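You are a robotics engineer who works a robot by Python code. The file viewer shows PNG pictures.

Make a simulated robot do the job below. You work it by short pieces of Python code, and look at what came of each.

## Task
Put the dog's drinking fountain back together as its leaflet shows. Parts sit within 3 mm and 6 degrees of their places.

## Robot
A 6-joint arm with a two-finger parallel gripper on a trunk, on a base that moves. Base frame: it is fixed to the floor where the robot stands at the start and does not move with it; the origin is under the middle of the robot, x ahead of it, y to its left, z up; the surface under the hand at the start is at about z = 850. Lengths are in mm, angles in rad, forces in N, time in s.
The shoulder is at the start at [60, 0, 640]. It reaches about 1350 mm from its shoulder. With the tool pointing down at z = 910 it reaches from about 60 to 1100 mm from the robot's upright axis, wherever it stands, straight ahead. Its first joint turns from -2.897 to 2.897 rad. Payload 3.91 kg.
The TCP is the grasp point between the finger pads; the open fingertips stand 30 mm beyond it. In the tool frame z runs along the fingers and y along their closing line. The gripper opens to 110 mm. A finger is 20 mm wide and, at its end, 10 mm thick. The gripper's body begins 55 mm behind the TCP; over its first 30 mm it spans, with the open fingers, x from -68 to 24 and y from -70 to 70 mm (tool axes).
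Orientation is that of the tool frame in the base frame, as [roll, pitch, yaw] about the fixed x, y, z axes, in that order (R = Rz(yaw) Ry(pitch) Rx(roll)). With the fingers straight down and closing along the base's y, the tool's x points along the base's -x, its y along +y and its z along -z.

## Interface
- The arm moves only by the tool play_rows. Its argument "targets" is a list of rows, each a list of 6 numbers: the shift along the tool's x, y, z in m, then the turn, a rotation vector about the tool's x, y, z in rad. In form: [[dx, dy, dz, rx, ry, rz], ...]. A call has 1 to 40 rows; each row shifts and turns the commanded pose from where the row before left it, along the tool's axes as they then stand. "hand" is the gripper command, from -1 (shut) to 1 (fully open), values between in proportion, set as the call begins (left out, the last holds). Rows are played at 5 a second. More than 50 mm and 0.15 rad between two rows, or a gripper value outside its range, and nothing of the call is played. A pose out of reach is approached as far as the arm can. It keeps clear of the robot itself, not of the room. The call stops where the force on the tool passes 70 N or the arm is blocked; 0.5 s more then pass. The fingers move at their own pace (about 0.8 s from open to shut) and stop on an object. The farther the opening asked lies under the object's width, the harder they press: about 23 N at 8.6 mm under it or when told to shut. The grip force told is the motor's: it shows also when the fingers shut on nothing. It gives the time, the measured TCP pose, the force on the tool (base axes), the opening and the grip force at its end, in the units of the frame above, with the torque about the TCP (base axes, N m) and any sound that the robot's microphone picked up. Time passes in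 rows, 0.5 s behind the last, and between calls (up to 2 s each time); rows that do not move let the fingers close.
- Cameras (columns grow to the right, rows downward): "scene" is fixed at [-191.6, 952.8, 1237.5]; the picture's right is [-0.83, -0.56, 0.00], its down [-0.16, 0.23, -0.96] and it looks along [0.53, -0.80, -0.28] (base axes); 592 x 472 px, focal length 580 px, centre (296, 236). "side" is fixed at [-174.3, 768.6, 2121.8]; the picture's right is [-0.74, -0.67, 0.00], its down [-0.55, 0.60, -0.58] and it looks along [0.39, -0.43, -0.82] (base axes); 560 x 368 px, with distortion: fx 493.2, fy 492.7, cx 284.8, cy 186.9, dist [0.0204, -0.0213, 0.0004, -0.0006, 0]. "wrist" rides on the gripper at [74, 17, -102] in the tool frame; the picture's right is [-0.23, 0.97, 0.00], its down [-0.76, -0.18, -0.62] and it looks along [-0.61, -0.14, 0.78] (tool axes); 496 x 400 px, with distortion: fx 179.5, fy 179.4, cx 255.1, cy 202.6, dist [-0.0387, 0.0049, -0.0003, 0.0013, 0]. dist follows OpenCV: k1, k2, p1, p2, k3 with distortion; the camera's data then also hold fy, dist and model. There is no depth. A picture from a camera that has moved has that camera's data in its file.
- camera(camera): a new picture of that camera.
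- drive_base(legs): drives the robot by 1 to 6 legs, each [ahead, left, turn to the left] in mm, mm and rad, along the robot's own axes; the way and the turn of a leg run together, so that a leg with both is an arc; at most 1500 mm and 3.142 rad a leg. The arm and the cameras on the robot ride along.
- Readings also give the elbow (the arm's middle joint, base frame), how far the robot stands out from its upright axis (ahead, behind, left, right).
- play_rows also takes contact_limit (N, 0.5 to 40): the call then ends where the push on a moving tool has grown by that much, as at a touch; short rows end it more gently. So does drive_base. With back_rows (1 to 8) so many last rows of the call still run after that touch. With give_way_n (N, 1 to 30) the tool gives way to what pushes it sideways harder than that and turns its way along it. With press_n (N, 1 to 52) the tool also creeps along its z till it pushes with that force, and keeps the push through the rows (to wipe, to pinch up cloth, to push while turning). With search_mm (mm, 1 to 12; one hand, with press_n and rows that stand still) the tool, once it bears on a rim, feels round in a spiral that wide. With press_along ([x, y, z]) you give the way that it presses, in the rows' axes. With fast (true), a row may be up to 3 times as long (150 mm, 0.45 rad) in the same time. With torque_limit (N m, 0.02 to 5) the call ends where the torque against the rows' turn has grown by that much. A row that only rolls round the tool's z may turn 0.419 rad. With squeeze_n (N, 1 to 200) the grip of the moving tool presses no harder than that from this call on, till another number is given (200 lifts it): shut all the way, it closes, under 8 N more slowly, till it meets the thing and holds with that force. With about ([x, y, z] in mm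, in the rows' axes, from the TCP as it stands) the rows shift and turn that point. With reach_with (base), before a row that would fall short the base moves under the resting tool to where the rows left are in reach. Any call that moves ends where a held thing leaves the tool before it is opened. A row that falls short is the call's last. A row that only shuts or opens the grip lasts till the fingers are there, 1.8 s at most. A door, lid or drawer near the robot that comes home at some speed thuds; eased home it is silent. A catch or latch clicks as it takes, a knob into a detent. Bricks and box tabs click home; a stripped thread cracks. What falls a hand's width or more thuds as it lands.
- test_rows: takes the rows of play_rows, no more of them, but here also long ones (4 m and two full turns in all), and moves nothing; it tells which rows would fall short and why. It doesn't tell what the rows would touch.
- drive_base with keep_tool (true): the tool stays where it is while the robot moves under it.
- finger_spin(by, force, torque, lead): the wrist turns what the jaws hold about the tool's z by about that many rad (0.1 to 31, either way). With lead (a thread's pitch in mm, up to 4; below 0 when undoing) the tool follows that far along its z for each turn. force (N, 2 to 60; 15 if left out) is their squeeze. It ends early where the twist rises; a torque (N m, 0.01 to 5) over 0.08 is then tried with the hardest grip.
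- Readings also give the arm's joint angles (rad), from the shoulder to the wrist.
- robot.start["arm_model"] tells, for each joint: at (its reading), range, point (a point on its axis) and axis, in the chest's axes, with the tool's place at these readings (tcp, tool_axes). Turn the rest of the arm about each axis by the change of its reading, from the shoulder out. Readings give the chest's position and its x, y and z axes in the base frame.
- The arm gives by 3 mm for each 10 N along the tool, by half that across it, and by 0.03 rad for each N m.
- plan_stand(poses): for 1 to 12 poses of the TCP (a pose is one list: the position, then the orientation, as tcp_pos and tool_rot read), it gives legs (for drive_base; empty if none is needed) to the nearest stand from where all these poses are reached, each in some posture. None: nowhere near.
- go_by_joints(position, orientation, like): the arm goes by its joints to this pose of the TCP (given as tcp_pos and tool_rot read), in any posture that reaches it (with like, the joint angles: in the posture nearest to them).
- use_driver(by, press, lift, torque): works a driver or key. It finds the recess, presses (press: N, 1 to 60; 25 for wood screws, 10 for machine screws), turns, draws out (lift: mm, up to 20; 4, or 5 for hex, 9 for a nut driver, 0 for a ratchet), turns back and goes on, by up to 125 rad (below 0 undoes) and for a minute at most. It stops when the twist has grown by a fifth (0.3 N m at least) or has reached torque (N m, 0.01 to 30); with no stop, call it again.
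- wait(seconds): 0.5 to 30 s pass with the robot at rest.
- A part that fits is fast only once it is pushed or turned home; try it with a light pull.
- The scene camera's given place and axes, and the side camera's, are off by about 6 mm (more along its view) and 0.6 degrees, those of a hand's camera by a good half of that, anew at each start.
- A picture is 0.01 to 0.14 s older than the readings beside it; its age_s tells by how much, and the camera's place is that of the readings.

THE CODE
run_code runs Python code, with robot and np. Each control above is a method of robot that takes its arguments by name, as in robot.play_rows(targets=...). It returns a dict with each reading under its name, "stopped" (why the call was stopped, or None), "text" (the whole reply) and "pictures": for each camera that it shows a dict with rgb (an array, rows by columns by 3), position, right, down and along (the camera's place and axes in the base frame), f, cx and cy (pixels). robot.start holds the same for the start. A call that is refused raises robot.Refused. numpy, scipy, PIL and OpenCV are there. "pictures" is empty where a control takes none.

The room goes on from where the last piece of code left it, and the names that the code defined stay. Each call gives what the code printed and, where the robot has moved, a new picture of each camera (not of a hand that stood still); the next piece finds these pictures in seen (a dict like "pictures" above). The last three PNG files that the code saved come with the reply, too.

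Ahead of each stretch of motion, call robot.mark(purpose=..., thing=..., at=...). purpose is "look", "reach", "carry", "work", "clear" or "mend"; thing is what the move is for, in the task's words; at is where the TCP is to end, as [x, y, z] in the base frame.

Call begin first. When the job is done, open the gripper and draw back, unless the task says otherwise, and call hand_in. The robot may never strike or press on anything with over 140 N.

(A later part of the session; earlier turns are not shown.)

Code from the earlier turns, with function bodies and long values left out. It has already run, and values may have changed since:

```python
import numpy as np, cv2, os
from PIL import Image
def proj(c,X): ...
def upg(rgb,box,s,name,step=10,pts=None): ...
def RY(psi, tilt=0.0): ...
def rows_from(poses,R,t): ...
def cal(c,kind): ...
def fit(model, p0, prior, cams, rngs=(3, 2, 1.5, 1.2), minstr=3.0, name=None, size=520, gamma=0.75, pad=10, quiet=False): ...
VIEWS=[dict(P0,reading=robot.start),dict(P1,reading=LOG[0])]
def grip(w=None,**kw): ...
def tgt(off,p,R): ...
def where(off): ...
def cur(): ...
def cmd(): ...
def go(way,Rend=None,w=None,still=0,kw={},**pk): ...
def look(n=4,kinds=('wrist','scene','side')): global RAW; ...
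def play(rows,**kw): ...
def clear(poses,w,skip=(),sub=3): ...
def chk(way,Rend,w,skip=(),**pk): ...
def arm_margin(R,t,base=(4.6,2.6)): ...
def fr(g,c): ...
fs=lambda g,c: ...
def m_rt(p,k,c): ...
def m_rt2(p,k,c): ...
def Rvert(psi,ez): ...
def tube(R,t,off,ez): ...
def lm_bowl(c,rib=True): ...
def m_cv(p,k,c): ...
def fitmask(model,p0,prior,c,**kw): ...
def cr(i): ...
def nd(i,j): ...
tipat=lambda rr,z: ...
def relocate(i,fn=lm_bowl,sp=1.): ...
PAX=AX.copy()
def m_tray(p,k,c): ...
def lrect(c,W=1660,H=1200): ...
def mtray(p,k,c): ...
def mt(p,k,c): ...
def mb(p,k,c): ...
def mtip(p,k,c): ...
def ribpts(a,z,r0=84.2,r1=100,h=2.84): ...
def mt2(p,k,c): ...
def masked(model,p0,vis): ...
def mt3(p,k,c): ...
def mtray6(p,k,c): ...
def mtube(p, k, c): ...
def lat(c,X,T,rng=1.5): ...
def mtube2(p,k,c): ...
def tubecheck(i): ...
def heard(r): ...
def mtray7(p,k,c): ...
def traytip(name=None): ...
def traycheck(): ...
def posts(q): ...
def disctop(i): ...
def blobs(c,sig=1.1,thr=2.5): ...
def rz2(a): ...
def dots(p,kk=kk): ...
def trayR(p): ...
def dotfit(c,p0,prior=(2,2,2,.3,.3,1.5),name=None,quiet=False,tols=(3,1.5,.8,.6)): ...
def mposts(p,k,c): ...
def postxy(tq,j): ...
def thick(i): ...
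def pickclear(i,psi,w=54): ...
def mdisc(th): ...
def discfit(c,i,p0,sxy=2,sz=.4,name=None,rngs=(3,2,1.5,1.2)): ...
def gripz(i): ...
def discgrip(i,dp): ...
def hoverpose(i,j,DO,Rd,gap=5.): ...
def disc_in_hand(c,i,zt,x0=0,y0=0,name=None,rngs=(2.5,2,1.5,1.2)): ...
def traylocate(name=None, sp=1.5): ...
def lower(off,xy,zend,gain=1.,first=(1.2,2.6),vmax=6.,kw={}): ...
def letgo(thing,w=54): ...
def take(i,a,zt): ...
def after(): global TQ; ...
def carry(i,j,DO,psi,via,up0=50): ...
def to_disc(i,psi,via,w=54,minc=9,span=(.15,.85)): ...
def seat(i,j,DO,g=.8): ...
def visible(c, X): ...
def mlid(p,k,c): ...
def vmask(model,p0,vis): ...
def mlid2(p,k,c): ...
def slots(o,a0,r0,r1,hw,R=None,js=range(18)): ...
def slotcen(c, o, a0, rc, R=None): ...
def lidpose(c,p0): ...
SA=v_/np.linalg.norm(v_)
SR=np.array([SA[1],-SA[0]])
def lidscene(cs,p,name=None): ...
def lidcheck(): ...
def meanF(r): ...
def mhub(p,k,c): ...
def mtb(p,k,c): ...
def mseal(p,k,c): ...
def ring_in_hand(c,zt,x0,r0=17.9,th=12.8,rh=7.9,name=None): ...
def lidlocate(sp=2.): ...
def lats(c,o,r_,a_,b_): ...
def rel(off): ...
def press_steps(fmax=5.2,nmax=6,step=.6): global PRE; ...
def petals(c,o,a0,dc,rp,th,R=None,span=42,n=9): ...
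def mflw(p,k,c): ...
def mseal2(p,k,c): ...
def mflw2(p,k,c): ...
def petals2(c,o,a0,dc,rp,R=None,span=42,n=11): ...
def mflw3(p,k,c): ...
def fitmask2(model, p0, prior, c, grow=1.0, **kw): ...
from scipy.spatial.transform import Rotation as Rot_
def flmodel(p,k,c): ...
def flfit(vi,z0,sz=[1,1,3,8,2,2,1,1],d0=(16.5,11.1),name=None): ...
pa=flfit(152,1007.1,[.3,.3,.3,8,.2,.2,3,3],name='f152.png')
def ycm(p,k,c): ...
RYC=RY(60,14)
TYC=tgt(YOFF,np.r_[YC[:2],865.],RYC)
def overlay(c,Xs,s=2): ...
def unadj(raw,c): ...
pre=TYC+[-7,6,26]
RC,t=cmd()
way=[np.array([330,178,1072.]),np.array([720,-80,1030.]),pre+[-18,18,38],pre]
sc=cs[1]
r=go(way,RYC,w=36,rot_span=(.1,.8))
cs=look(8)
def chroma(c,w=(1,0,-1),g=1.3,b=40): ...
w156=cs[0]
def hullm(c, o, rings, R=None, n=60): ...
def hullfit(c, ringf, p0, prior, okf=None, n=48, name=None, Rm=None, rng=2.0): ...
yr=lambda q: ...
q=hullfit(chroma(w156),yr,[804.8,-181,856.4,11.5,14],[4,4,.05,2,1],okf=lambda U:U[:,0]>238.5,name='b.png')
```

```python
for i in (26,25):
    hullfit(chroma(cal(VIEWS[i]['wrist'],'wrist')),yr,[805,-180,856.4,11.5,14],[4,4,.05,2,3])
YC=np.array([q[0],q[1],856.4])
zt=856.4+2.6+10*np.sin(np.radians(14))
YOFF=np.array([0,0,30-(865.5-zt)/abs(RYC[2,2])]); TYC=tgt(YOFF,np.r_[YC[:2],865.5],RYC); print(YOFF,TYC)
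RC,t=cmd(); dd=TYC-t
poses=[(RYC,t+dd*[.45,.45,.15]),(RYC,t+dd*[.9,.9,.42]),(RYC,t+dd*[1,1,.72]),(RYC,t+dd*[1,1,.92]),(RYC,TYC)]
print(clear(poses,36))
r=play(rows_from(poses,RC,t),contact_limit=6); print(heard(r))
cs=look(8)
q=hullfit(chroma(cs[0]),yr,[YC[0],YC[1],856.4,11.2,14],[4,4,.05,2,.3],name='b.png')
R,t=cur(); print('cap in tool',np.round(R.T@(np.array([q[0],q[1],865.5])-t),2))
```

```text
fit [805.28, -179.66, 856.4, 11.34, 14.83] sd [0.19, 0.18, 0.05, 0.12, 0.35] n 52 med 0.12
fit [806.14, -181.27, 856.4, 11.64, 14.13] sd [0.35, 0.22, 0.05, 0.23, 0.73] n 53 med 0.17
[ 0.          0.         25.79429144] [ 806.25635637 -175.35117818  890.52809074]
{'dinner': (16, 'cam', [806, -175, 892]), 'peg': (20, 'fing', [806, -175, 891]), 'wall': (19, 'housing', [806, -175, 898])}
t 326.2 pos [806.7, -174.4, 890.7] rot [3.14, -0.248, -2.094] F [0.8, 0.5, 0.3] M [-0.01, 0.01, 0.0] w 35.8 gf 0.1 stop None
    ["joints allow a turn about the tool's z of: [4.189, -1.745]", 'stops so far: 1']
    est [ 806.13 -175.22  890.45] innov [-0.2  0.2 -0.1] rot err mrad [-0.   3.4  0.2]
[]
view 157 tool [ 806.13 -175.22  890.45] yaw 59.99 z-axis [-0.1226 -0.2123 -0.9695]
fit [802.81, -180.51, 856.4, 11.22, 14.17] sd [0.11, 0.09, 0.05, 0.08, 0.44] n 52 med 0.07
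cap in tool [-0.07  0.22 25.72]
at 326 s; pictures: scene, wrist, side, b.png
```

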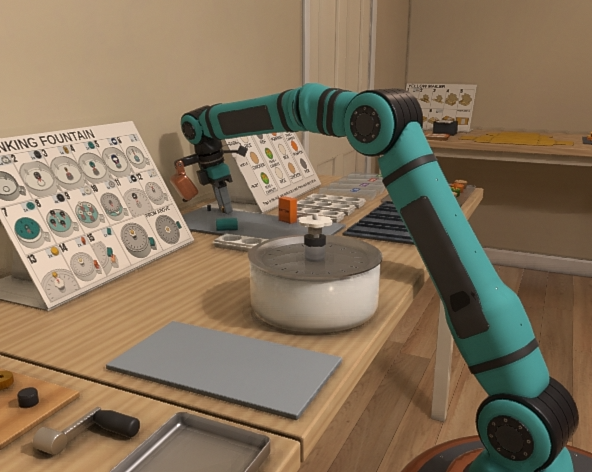

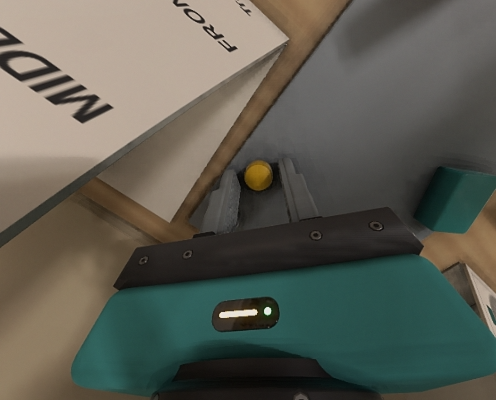

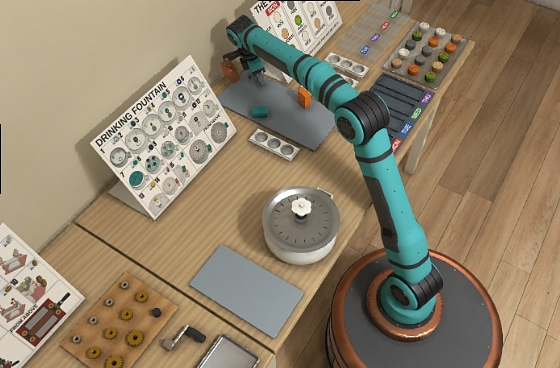

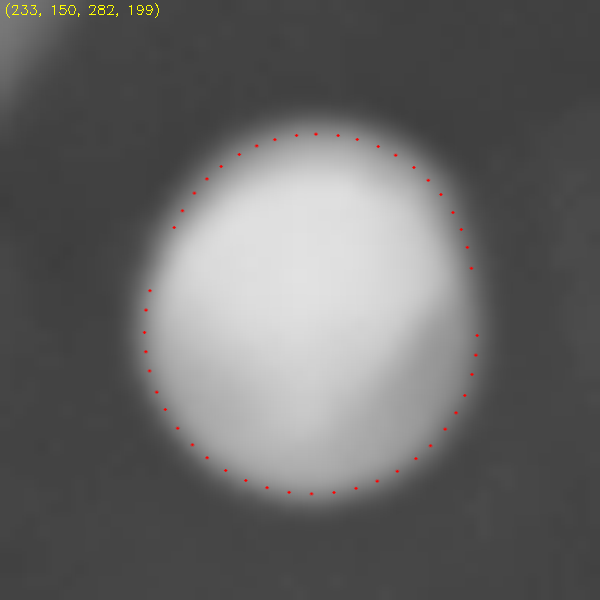

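```python
r=grip(None,squeeze_n=15); print(heard(r))
cs=look(8)
_=upg(cs[0]['rgb'],(225,145,300,200),12,'a.png',step=5)
q=hullfit(chroma(cs[0]),yr,[802.8,-180.5,856.4,11.2,14.2],[4,4,.05,.2,.3],name='b.png')
R,t=cur(); print('cap in tool',np.round(R.T@(np.array([q[0],q[1],865.5])-t),2))
```

```text
t 327.1 pos [806.9, -174.3, 890.8] rot [3.139, -0.245, -2.091] F [-0.2, 0.1, 1.1] M [0.05, 0.03, -0.02] w 22.7 gf 11.1 stop None
    ['mean force: [0.18, -0.12, 0.58]', "joints allow a turn about the tool's z of: [4.189, -1.745]", 'stops so far: 1']
    est [ 806.16 -175.16  890.49] innov [0.1 0.2 0.1] rot err mrad [-1.   1.7 -1.6]
[]
view 158 tool [ 806.16 -175.16  890.49] yaw 60.03 z-axis [-0.1227 -0.2114 -0.9697]
fit [802.03, -181.51, 856.4, 10.53, 18.89] sd [0.2, 0.16, 0.05, 0.18, 1.2] n 48 med 0.09
cap in tool [ 1.22  0.39 26.08]
at 327 s; pictures: scene, wrist, side, a.png, b.png
```

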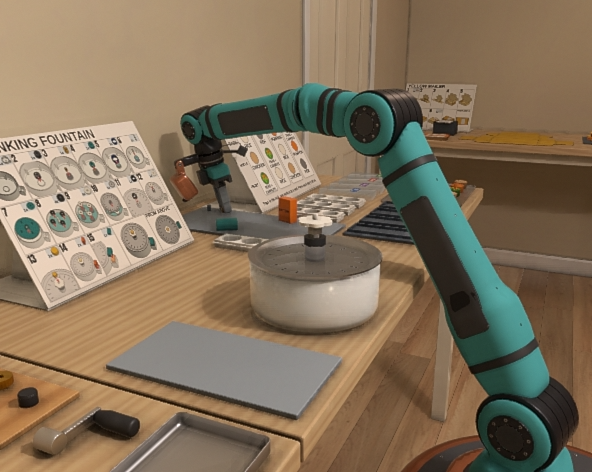

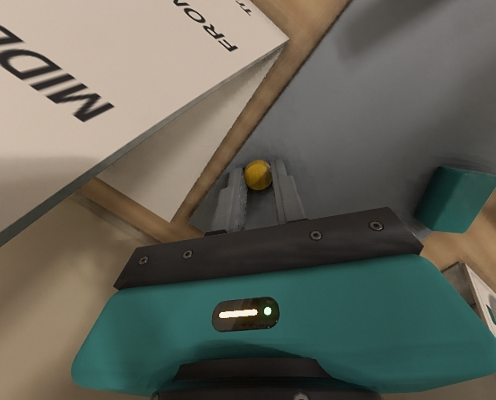

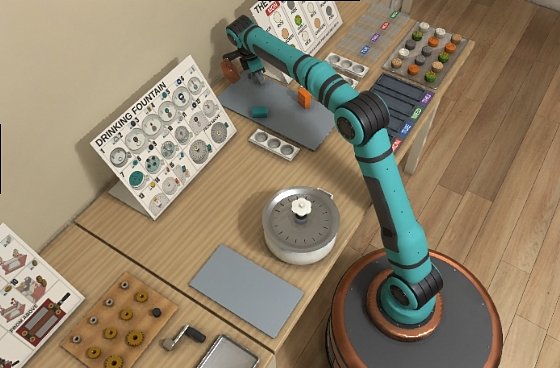

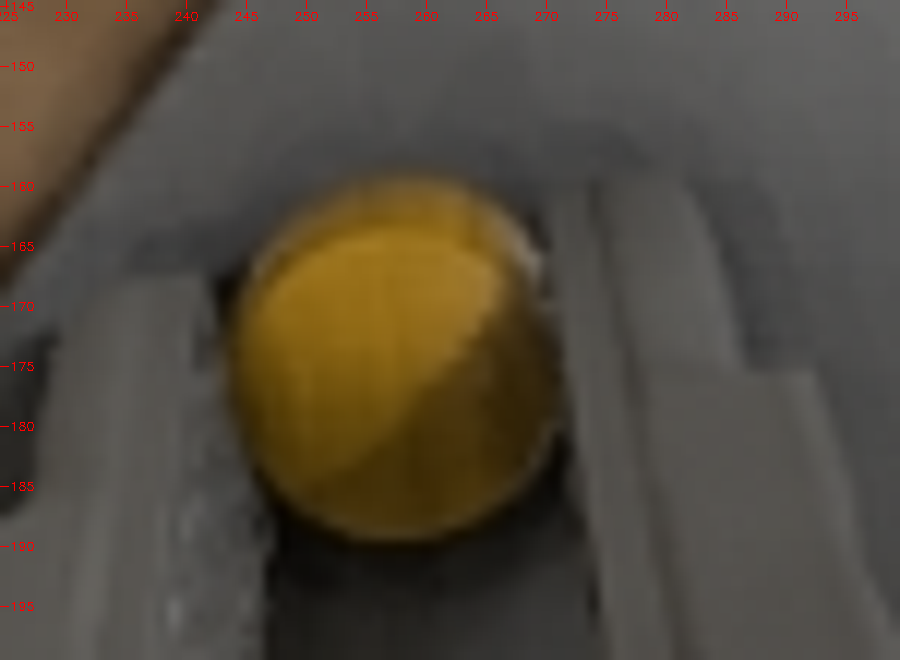

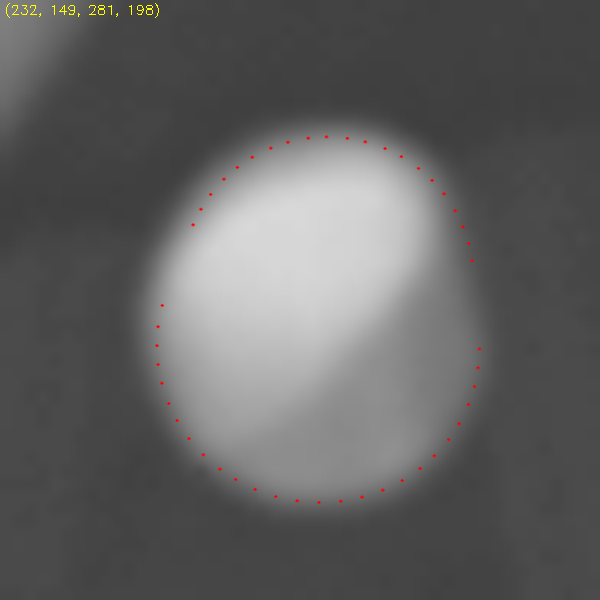

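```python
R,t=cur(); R157,t157=VIEWS[157]['tool']
YB=R157.T@(np.array([802.81,-180.51,856.4])-t157); YB[1]=0; YAX=R157.T@np.array([0,0,1.]); print(YB,YAX)
hov=tgt(YB,np.r_[PAX[:2]+[-.8,.3],1021.],RYC); print(hov)
RC,t=cmd()
way=[t+[-6,6,30],t+[-30,28,75],np.array([700,-70,1030.]),np.array([330,180,1090.]),hov+[0,0,22],hov]
chk(way,RYC,23)
robot.mark(purpose='carry',thing='yellow cap',at=[float(x) for x in tgt(YB,np.r_[PAX[:2],1002.],RYC)])
r=go(way,RYC); print(heard(r))
cs=look(8); HELD=44; lidlocate(); print(rel(YB))
```

```text
[-2.30074482  0.         34.54456663] [ 0.24519093 -0.00001534 -0.96947481]
[ 281.72810309  213.11158071 1055.07504591]
20 rows; every row is in reach {'dinner': (23, 'cam', [804, -173, 901]), 'peg': (26, 'fing', [804, -173, 901]), 'wall': (21, 'housing', [804, -173, 901]), 'leaflet': (49, 'housing', [704, -75, 1023]), 'flower': (8, 'fing', [282, 213, 1055]), 'tube': (29, 'fing', [282, 213, 1055])}
t 332.0 pos [282.9, 213.7, 1052.2] rot [3.139, -0.247, -2.091] F [-0.9, -0.7, -0.2] M [0.0, -0.02, -0.05] w 22.3 gf 12.4 stop None
    ["joints allow a turn about the tool's z of: [3.316, -2.443]", 'stops so far: 1']
    est [ 283.17  213.77 1052.1 ] innov [ 1.5  0.7 -3. ] rot err mrad [-1.7  2.8 -2.2]
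[]
view 159 tool [ 283.17  213.77 1052.1 ] yaw 60.1 z-axis [-0.1238 -0.211  -0.9696]
on lid [ 284.67  214.27 1051.67] shift [ 1.49  0.5  -0.44] rot [ 0.   0.4 -3.9] n 11 med 0.041
[  -2.46   -0.17 1017.61]
at 332 s; pictures: scene, wrist, side
```

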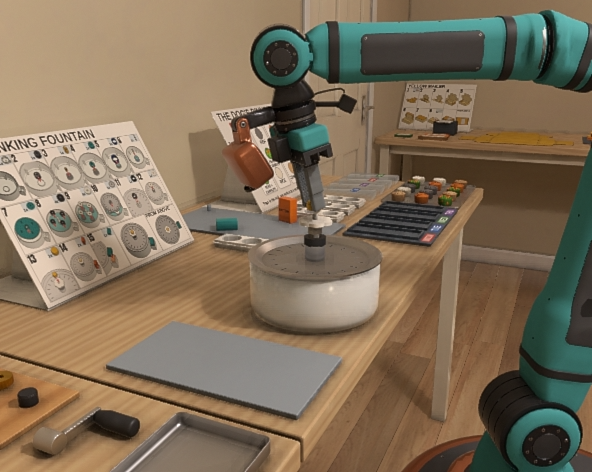

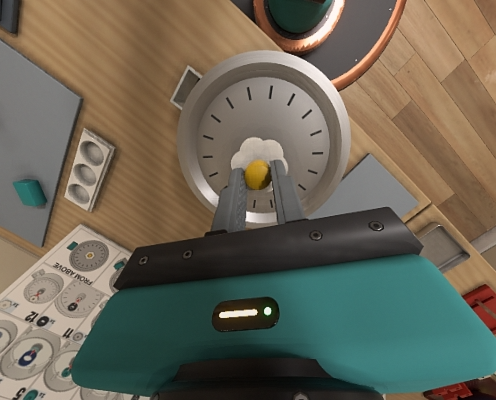

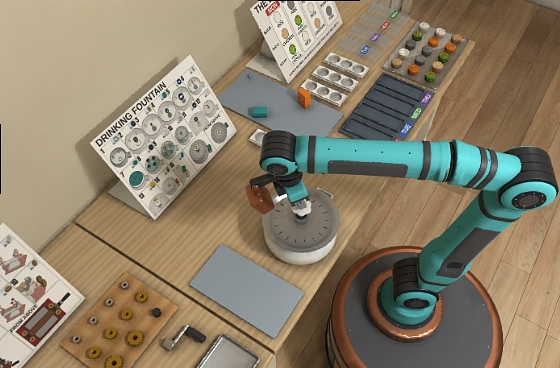

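```python
wc=cal(VIEWS[-1]['wrist'],'wrist'); sc=cs[1]
a=upg(wc['rgb'],(222,128,296,202),9,None); b=upg(sc['rgb'],(292,188,336,232),15.14,None,step=5)
Image.fromarray(np.hstack([a[:660],b[:660]])).save('a.png')
def sat(c):
    c=dict(c); im=c['rgb'].astype(float); s=(im[...,0]-im[...,2])/(im[...,0]+im[...,2]+12); im=np.clip(s*255,0,255).astype(np.uint8); c['rgb']=np.dstack([im]*3); return c
e=where(YB); R,t=cur()
Ry_=Rot_.align_vectors([R@YAX],[[0,0,1]])[0].as_matrix()
q=hullfit(sat(wc),yr,[e[0],e[1],e[2],11.3,14.2],[2,2,.02,.5,.3],name='b.png',Rm=Ry_)
print('cap',np.round([(q[:2]-PAX[:2])@SR,(q[:2]-PAX[:2])@SA],2),'in tool',np.round(R.T@(q[:3]-t),2),YB)
w157=cal(VIEWS[157]['wrist'],'wrist'); q7=hullfit(sat(w157),yr,[802.8,-180.5,856.4,11.3,14.2],[2,2,.02,.5,.3]); print(np.round(R157.T@(q7[:3]-t157),2))
def flw(p,k,c):
    X,T=petals(c,p[:3],p[3],15.31,12.25,5.); u=proj(c,petals(c,[PAX[0],PAX[1],1001.7],9.3,15.31,12.25,5.)[0]); ok=(u[:,1]<166)&~((u[:,0]>236)&(u[:,0]<284)&(u[:,1]>156))
    return [(X[ok],T[ok])]
pf=fit(flw,[PAX[0],PAX[1],1001.7,9.3],[2,2,.02,3],[wc],name='c.png'); print('flower',np.round([(pf[:2]-PAX[:2])@SR,(pf[:2]-PAX[:2])@SA],2))
```

```text
fit [281.51, 208.36, 1017.61, 11.19, 14.31] sd [0.12, 0.1, 0.02, 0.08, 0.36] n 53 med 0.2
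cap [-2.18  0.37] in tool [-1.82 -0.35 34.66] [-2.30074482  0.         34.54456663]
fit [804.02, -180.9, 856.4, 11.68, 14.21] sd [0.12, 0.13, 0.02, 0.08, 0.3] n 44 med 0.23
[-2.56 -1.02 34.48]
fit [279.53, 207.11, 1001.7, 8.81] sd [0.09, 0.09, 0.02, 0.55] n 31 med 0.07
flower [0.15 0.37]
at 332 s; pictures: a.png, b.png, c.png
```

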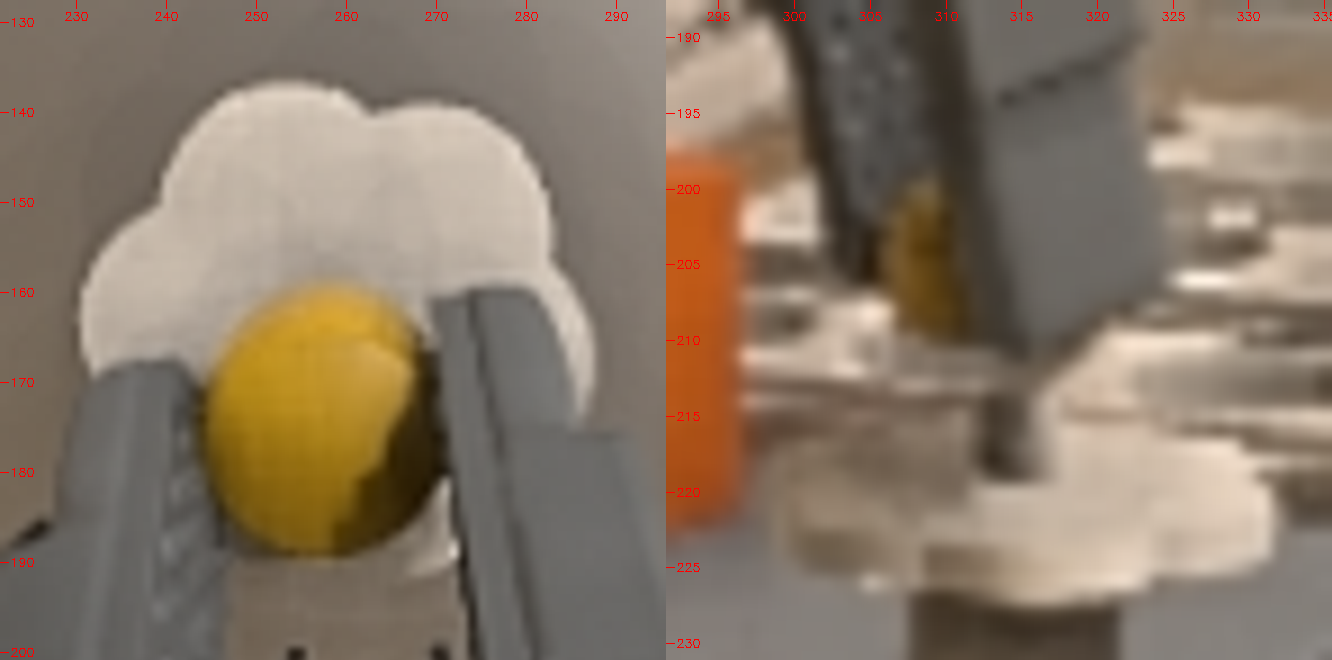

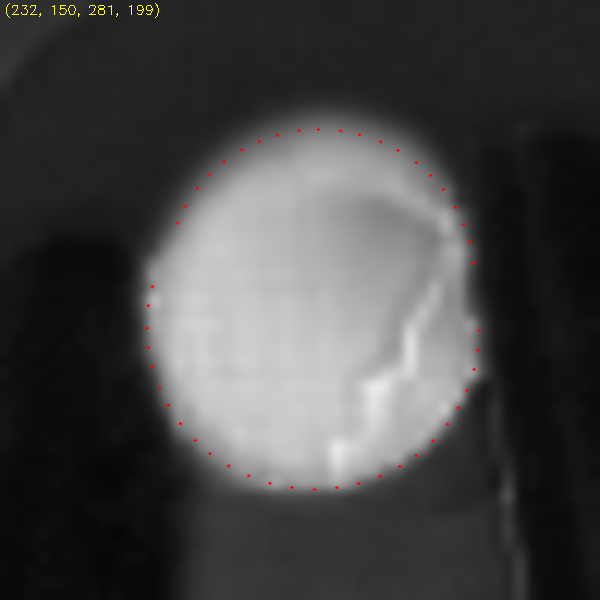

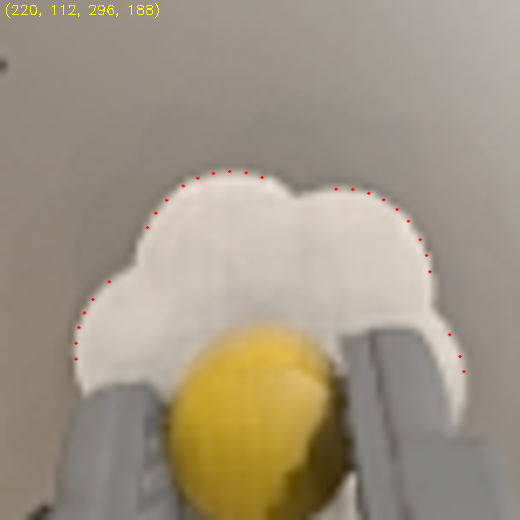

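```python
YB=np.array([-2.05,-.1,34.6]); TY=PAX[:2]+SR*.1+SA*.3
r=lower(YB,TY,1013.8,gain=.9,first=(.8,2.0))
cs=look(8); lidlocate(); print(rel(YB))
def ycheck():
    wc=cal(VIEWS[-1]['wrist'],'wrist'); sc=cal(VIEWS[-1]['scene'],'scene')
    def flw(p,k,c):
        X,T=petals(c,p[:3],p[3],15.31,12.25,5.); u=proj(c,petals(c,[PAX[0],PAX[1],1001.7],9.3,15.31,12.25,5.)[0]); ok=(u[:,1]<166)&~((u[:,0]>231)&(u[:,0]<286)&(u[:,1]>156))
        return [(X[ok],T[ok])]
    pf=fit(flw,[PAX[0],PAX[1],1001.7,9.3],[2,2,.02,3],[wc]); print('flower',np.round([(pf[:2]-PAX[:2])@SR,(pf[:2]-PAX[:2])@SA],2))
    a=upg(wc['rgb'],(222,128,296,202),9,None); b=upg(sc['rgb'],(292,188,336,232),15.14,None,step=5)
    Image.fromarray(np.hstack([a[:660],b[:660]])).save('a.png')
ycheck()
```

```text
lateral [-1.69 -1.34] down 3.8
t 333.2 pos [281.8, 211.3, 1049.7] rot [3.139, -0.245, -2.091] F [0.0, 0.2, -0.1] M [0.02, -0.01, -0.01] w 22.3 gf 12.6 stop None
    ["joints allow a turn about the tool's z of: [3.316, -2.443]", 'stops so far: 1']
    est [ 282.47  212.47 1048.3 ] innov [-1.5 -1.4  1.3] rot err mrad [-2.7  0.8 -1.9]
[]
view 160 tool [ 282.47  212.47 1048.3 ] yaw 60.08 z-axis [-0.124  -0.2089 -0.97  ]
on lid [ 283.15  211.93 1048.81] shift [ 0.68 -0.54  0.51] rot [-0.2  0.4 -4. ] n 11 med 0.034
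[   0.22    1.15 1014.75]
fit [279.51, 207.03, 1001.7, 8.62] sd [0.11, 0.14, 0.02, 0.78] n 24 med 0.08
flower [0.22 0.43]
at 333 s; pictures: scene, wrist, side, a.png
```

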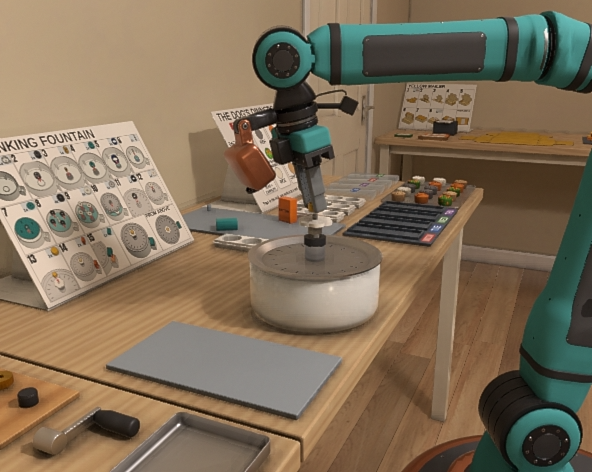

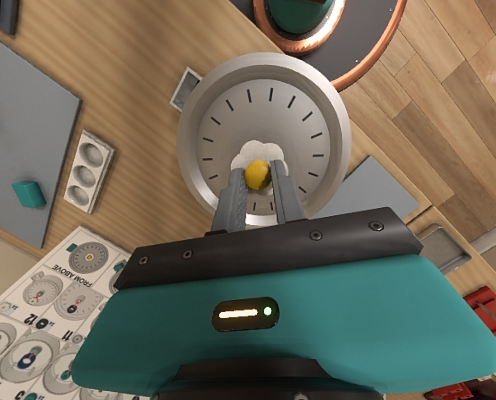

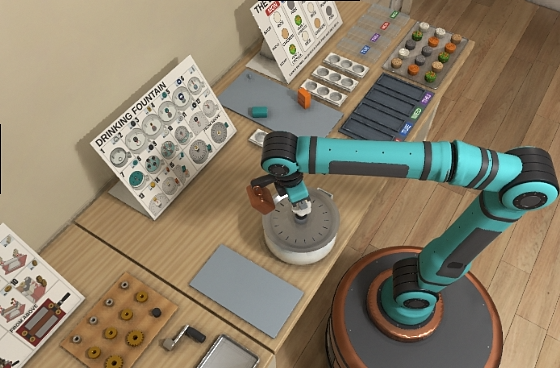

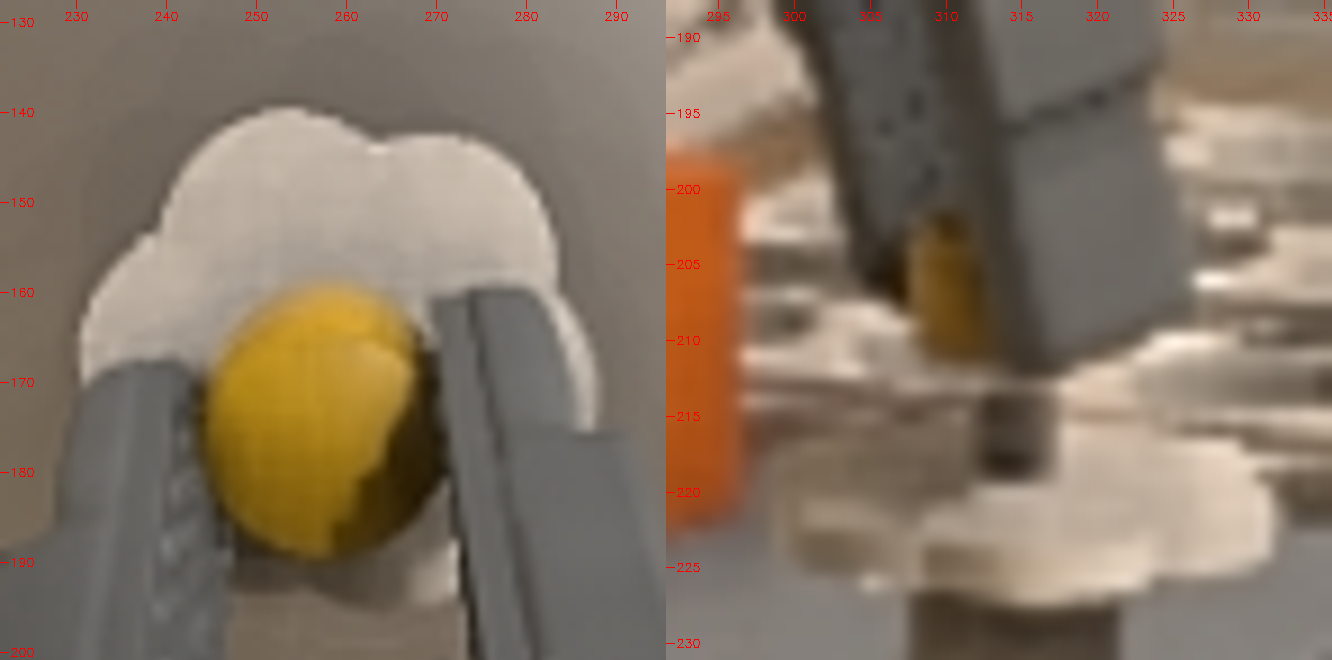

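```python
TY=PAX[:2]+SR*.18+SA*.38
RC,t=cmd(); e=where(YB); d=np.r_[(TY-e[:2])*.8,0]; print(d)
r=play(rows_from([(RC,t+d*.7+[0,0,-1.0]),(RC,t+d+[0,0,-2.0])],RC,t)); print(heard(r))
cs=look(8); lidlocate(); print(rel(YB)); ycheck()
```

```text
[-0.29952442  0.53594896  0.        ]
t 333.8 pos [281.7, 213.3, 1047.3] rot [3.139, -0.247, -2.091] F [-0.5, 0.7, 0.6] M [0.02, 0.0, -0.02] w 22.3 gf 12.9 stop None
    ["joints allow a turn about the tool's z of: [3.316, -2.443]", 'stops so far: 1']
    est [ 282.34  212.69 1046.84] innov [-1.6  0.7  0.1] rot err mrad [-1.9  3.3 -1.6]
[]
view 161 tool [ 282.34  212.69 1046.84] yaw 60.07 z-axis [-0.1245 -0.2115 -0.9694]
on lid [ 282.79  213.08 1046.42] shift [ 0.45  0.39 -0.42] rot [ 0.1  0.2 -4. ] n 11 med 0.028
[  -0.03    0.04 1012.37]
fit [279.64, 207.1, 1001.7, 7.94] sd [0.11, 0.11, 0.02, 0.64] n 25 med 0.06
flower [0.07 0.44]
at 334 s; pictures: scene, wrist, side, a.png
```

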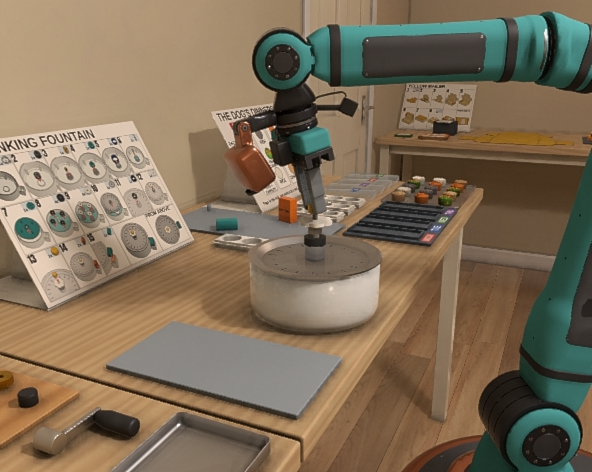

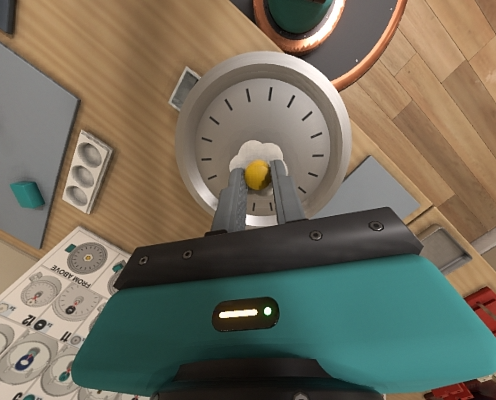

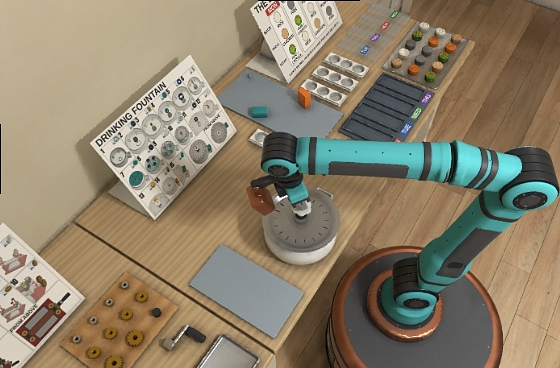

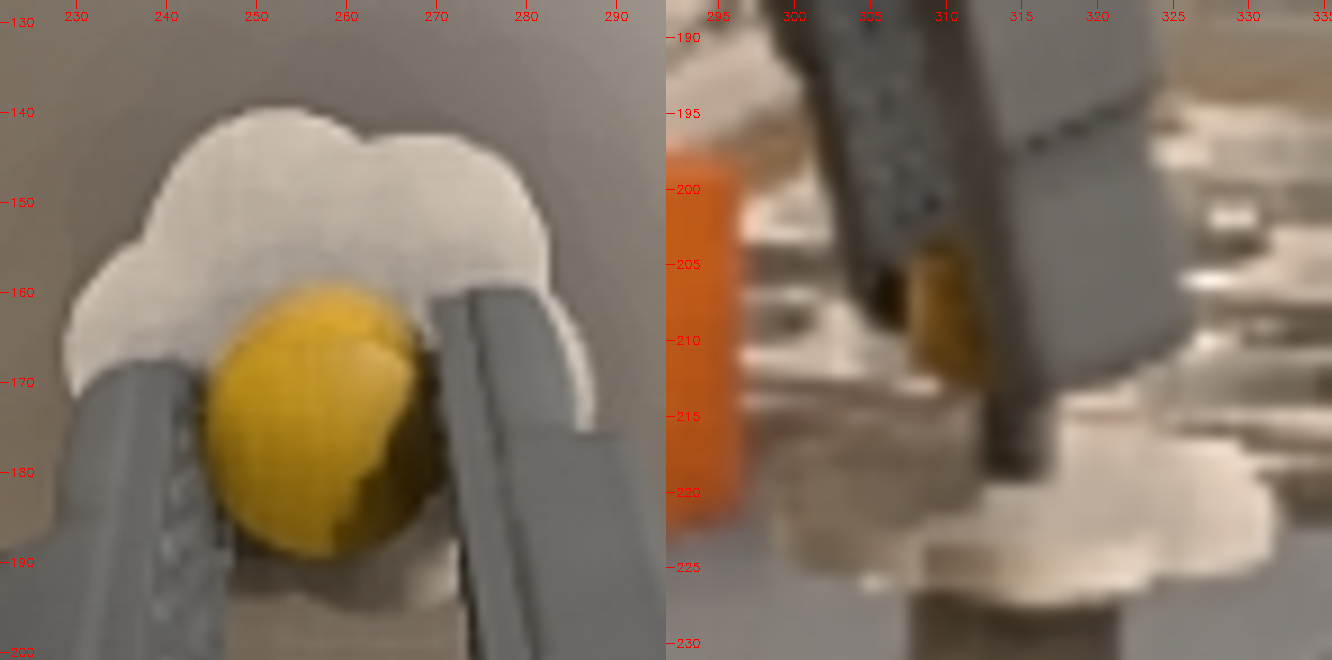

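```python
RC,t=cmd(); e=where(YB); d=np.r_[(TY-e[:2])*.55,0]; print(d)
r=play(rows_from([(RC,t+d+[0,0,-1.0]),(RC,t+d+[0,0,-2.6]),(RC,t+d+[0,0,-4.6]),(RC,t+d+[0,0,-6.2])],RC,t),hand=-1.,squeeze_n=3); print(heard(r))
cs=look(8); lidlocate(); print(rel(YB)); ycheck()
```

```text
[ 0.00307696 -0.22003509  0.        ]
t 335.0 pos [281.4, 212.7, 1040.6] rot [-3.138, -0.24, -2.092] F [-0.3, -1.3, -0.1] M [0.01, 0.0, -0.01] w 23.2 gf 4.2 stop None
    ["joints allow a turn about the tool's z of: [3.316, -2.443]", 'stops so far: 1']
    est [ 282.15  212.65 1040.24] innov [-1.9 -0.6  0.1] rot err mrad [ 2.6 -4.9 -0.8]
[]
view 162 tool [ 282.15  212.65 1040.24] yaw 60.09 z-axis [-0.1166 -0.2068 -0.9714]
on lid [ 282.3   212.99 1040.06] shift [ 0.15  0.34 -0.18] rot [ 0.2 -0.2 -4. ] n 11 med 0.027
[   0.11   -0.15 1005.96]
fit [279.4, 207.05, 1001.7, 8.82] sd [0.12, 0.11, 0.02, 0.74] n 24 med 0.08
flower [0.3  0.36]
at 335 s; pictures: scene, wrist, side, a.png
```

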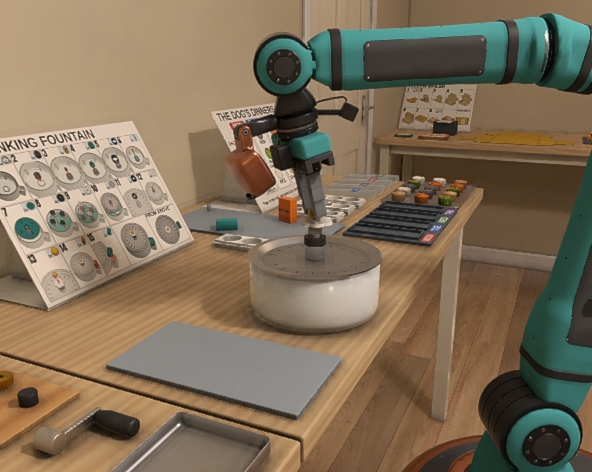

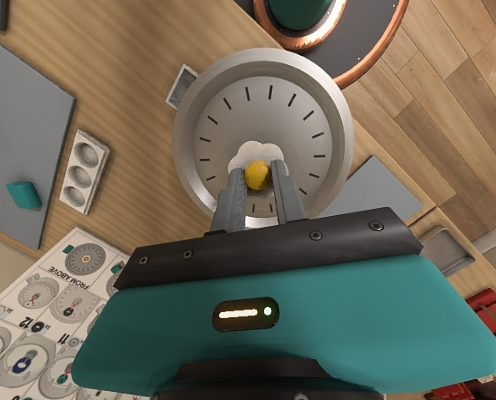

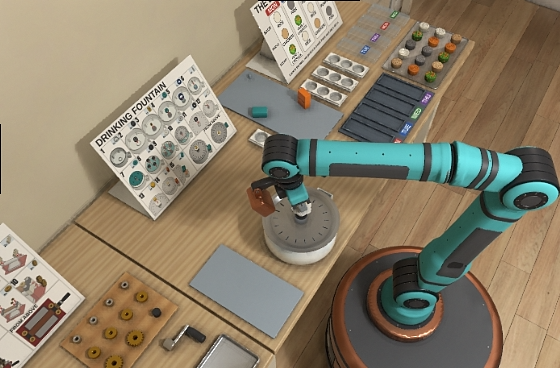

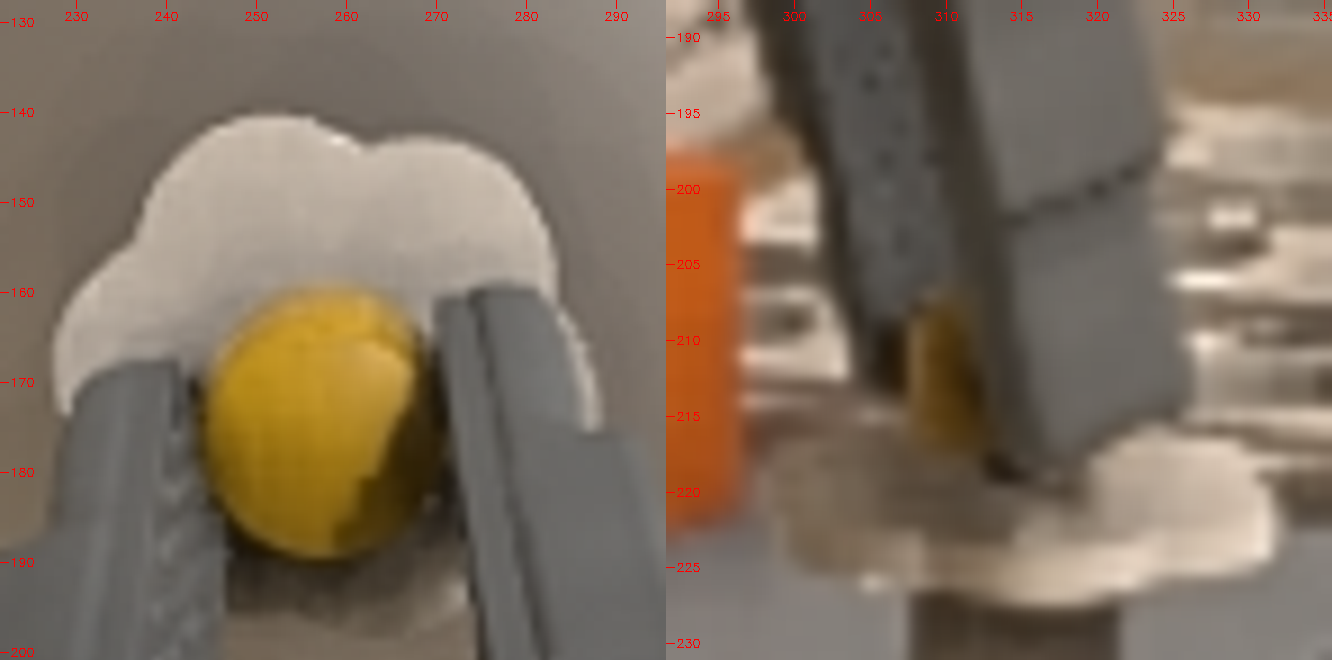

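```python
r=grip(30,squeeze_n=200); print(heard(r))
cs=look(8); lidlocate(); ycheck()
wc=cal(VIEWS[-1]['wrist'],'wrist')
q=hullfit(chroma(wc),yr,[PAX[0],PAX[1],1002,11.3,14.2],[.5,.5,3,.3,.3],name='b.png')
```

```text
t 335.5 pos [281.6, 212.6, 1040.6] rot [-3.14, -0.24, -2.092] F [-0.1, 0.8, -0.3] M [0.0, -0.04, 0.01] w 30.0 gf 0.1 stop None
    ['mean force: [0.08, 0.04, -0.19]', "joints allow a turn about the tool's z of: [3.316, -2.443]", 'stops so far: 1']
    est [ 282.2   212.92 1040.08] innov [-1.2 -0.9  0.2] rot err mrad [ 1.3 -4.5 -0.9]
[]
view 163 tool [ 282.2   212.92 1040.08] yaw 59.98 z-axis [-0.1182 -0.2057 -0.9714]
on lid [ 282.47  212.78 1040.04] shift [ 0.27 -0.14 -0.04] rot [ 0.1 -0.  -1.9] n 11 med 0.031
fit [279.44, 207.09, 1001.7, 8.65] sd [0.13, 0.1, 0.02, 0.82] n 24 med 0.12
flower [0.25 0.34]
fit [279.52, 207.38, 1001.19, 11.08, 14.28] sd [0.35, 0.3, 1.57, 0.14, 0.32] n 52 med 0.07
at 336 s; pictures: scene, wrist, side, a.png, b.png
```

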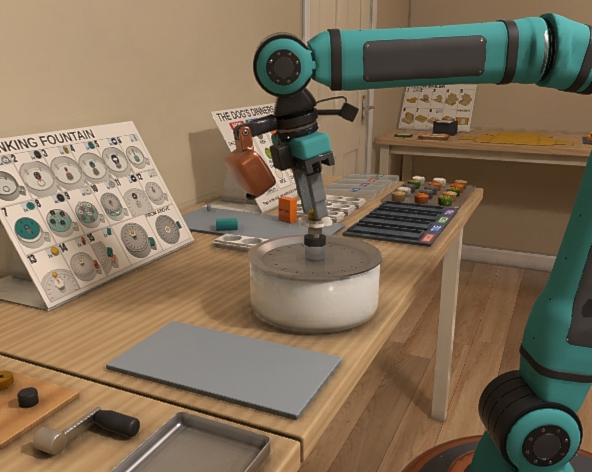

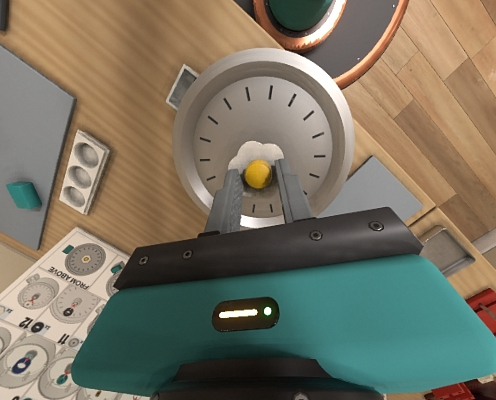

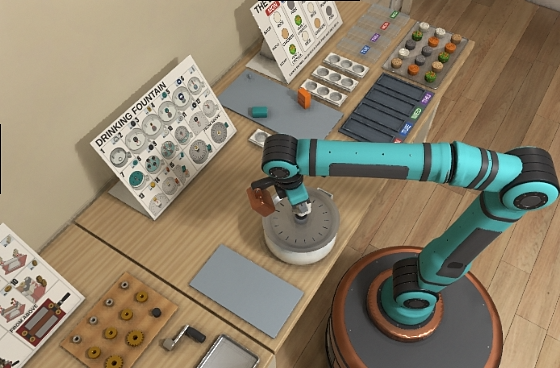

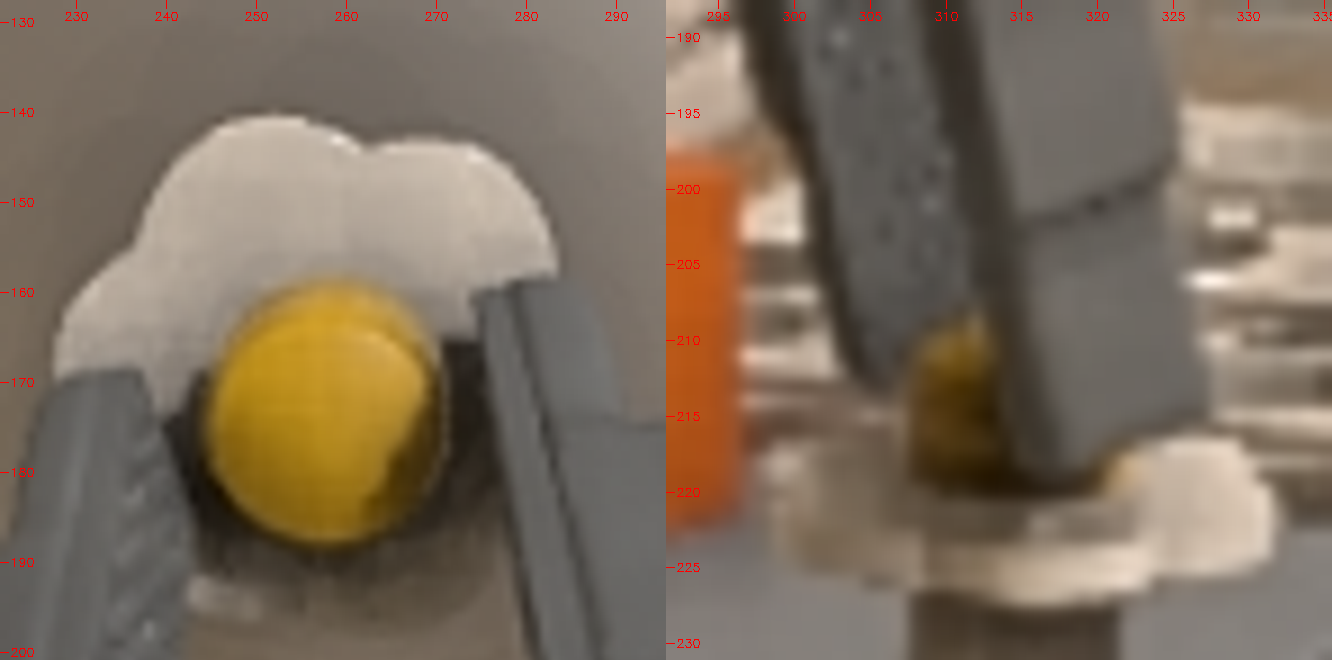

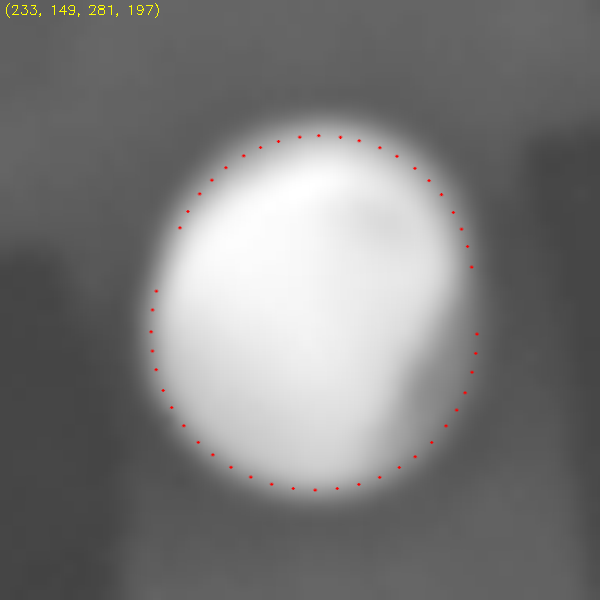

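```python
R0_=RY(60,0); TP=np.r_[PAX[:2]+[-.5,.2],1053.]
robot.mark(purpose='work',thing='yellow cap',at=[float(TP[0]),float(TP[1]),1046.])
RC,t=cmd(); tip0=t+RC[:,2]*30; tip1=TP+R0_[:,2]*30
poses=[]
for f,g in ((.2,.1),(.6,.45),(.9,.85),(1,1)):
    R=RY(60,14*(1-g)); tp=tip0+(tip1-tip0)*[g,g,f]; poses.append((R,tp-R[:,2]*30))
r=play(rows_from(poses,RC,t)); print(heard(r))
cs=look(8); lidlocate()
r=grip(2.); 
cs=look(8); lidlocate(); print(rel([0,0,30.]))
sc=cs[1]; _=upg(sc['rgb'],(292,188,336,232),15,'a.png',step=5)
```

```text
t 337.0 pos [278.0, 207.3, 1054.5] rot [-3.141, -0.002, -2.094] F [0.7, -0.2, 0.0] M [0.0, 0.0, -0.06] w 30.0 gf 0.1 stop None
    ["joints allow a turn about the tool's z of: [3.316, -2.443]", 'stops so far: 1']
    est [ 278.38  207.37 1053.91] innov [-1.2 -0.7  1.9] rot err mrad [ 0.3  1.6 -0.5]
[]
view 164 tool [ 278.38  207.37 1053.91] yaw 60.03 z-axis [-0.0005 -0.0015 -1.    ]
on lid [ 278.82  207.33 1053.97] shift [ 0.43 -0.04  0.05] rot [ 0.2  0.3 -3.4] n 12 med 0.038
t 337.8 pos [277.8, 207.7, 1054.3] rot [-3.137, 0.004, -2.094] F [0.0, -0.8, -0.1] M [0.03, 0.04, 0.0] w 0.0 gf 17.5 stop None
    ['mean force: [-0.14, -0.18, -0.01]', "joints allow a turn about the tool's z of: [3.316, -2.443]", 'stops so far: 1']
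    est [ 278.67  207.34 1053.97] innov [-1.7  0.1 -0. ] rot err mrad [ 2.9 -3.5 -0.3]
view 165 tool [ 278.67  207.34 1053.97] yaw 59.94 z-axis [ 0.0012  0.0007 -1.    ]
on lid [ 279.05  208.11 1053.58] shift [ 0.38  0.78 -0.38] rot [ 0.6  0.1 -1.6] n 12 med 0.033
[  -0.02   -0.76 1023.58]
at 338 s; pictures: scene, wrist, side, a.png
```

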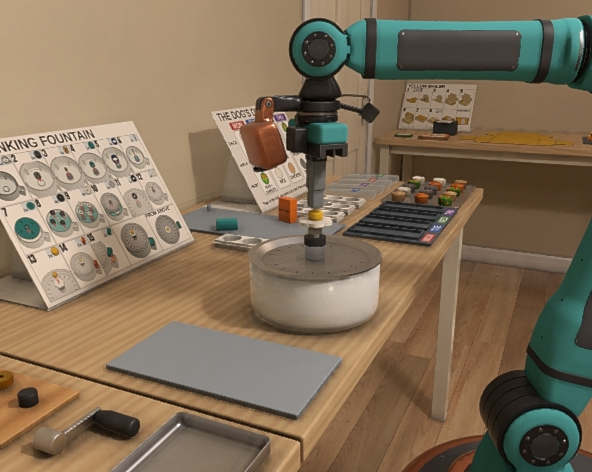

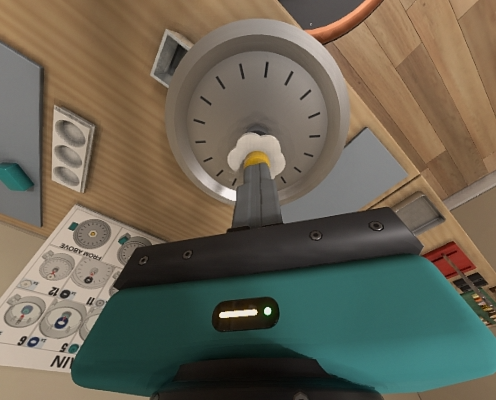

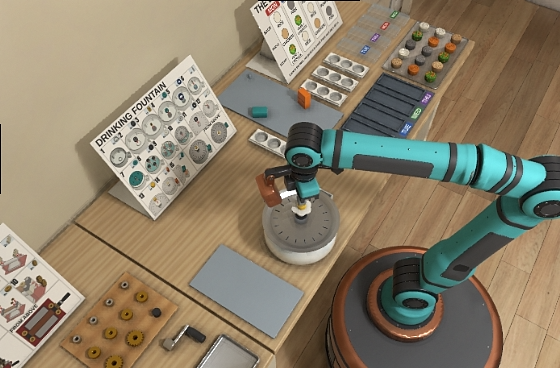

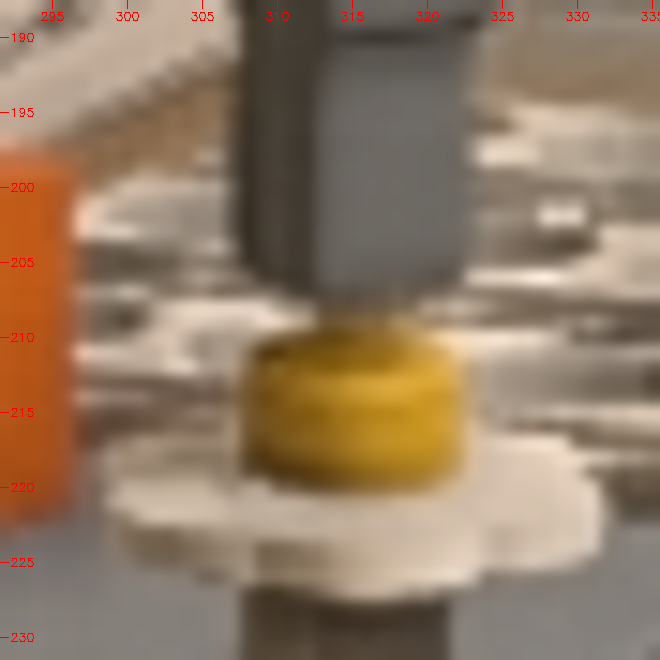

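```python
RC,t=cmd(); d=np.r_[SA*.5,0]; dz=t[2]-1046.3
r=play(rows_from([(RC,t+d*.7+[0,0,-dz*.45]),(RC,t+d+[0,0,-dz*.8]),(RC,t+d+[0,0,-dz])],RC,t)+[[0.]*6]*3); print(heard(r),meanF(r))
PRE=0
r=press_steps(fmax=5.2,nmax=5,step=.6); print(PRE)
```

```text
t 339.1 pos [278.5, 206.2, 1048.3] rot [-3.137, 0.004, -2.094] F [-0.6, 0.6, 5.1] M [0.0, 0.0, 0.0] w 0.0 gf 17.6 stop None
    ['mean force: [0.36, 0.05, 4.83]', "joints allow a turn about the tool's z of: [3.316, -2.443]", 'stops so far: 1']
    est [ 278.63  207.25 1047.09] innov [-2.  -1.3  2.3] rot err mrad [ 3.9 -4.6  0. ]
    loaded: z 1048.61
[] [0.36 0.05 4.83]
t 340.0 pos [278.6, 205.8, 1048.2] rot [-3.137, 0.004, -2.094] F [-0.3, 0.1, 7.3] M [0.0, 0.03, 0.0] w 0.0 gf 17.5 stop None
    ['mean force: [-0.16, 0.36, 7.78]', "joints allow a turn about the tool's z of: [3.316, -2.443]", 'stops so far: 1']
    est [ 277.79  206.34 1048.52] innov [-1.2 -1.3  0.5] rot err mrad [ 3.8 -4.9 -0. ]
    loaded: z 1048.53
end [] [-0.16  0.36  7.78]
0.6
at 340 s; pictures: scene, wrist, side
```

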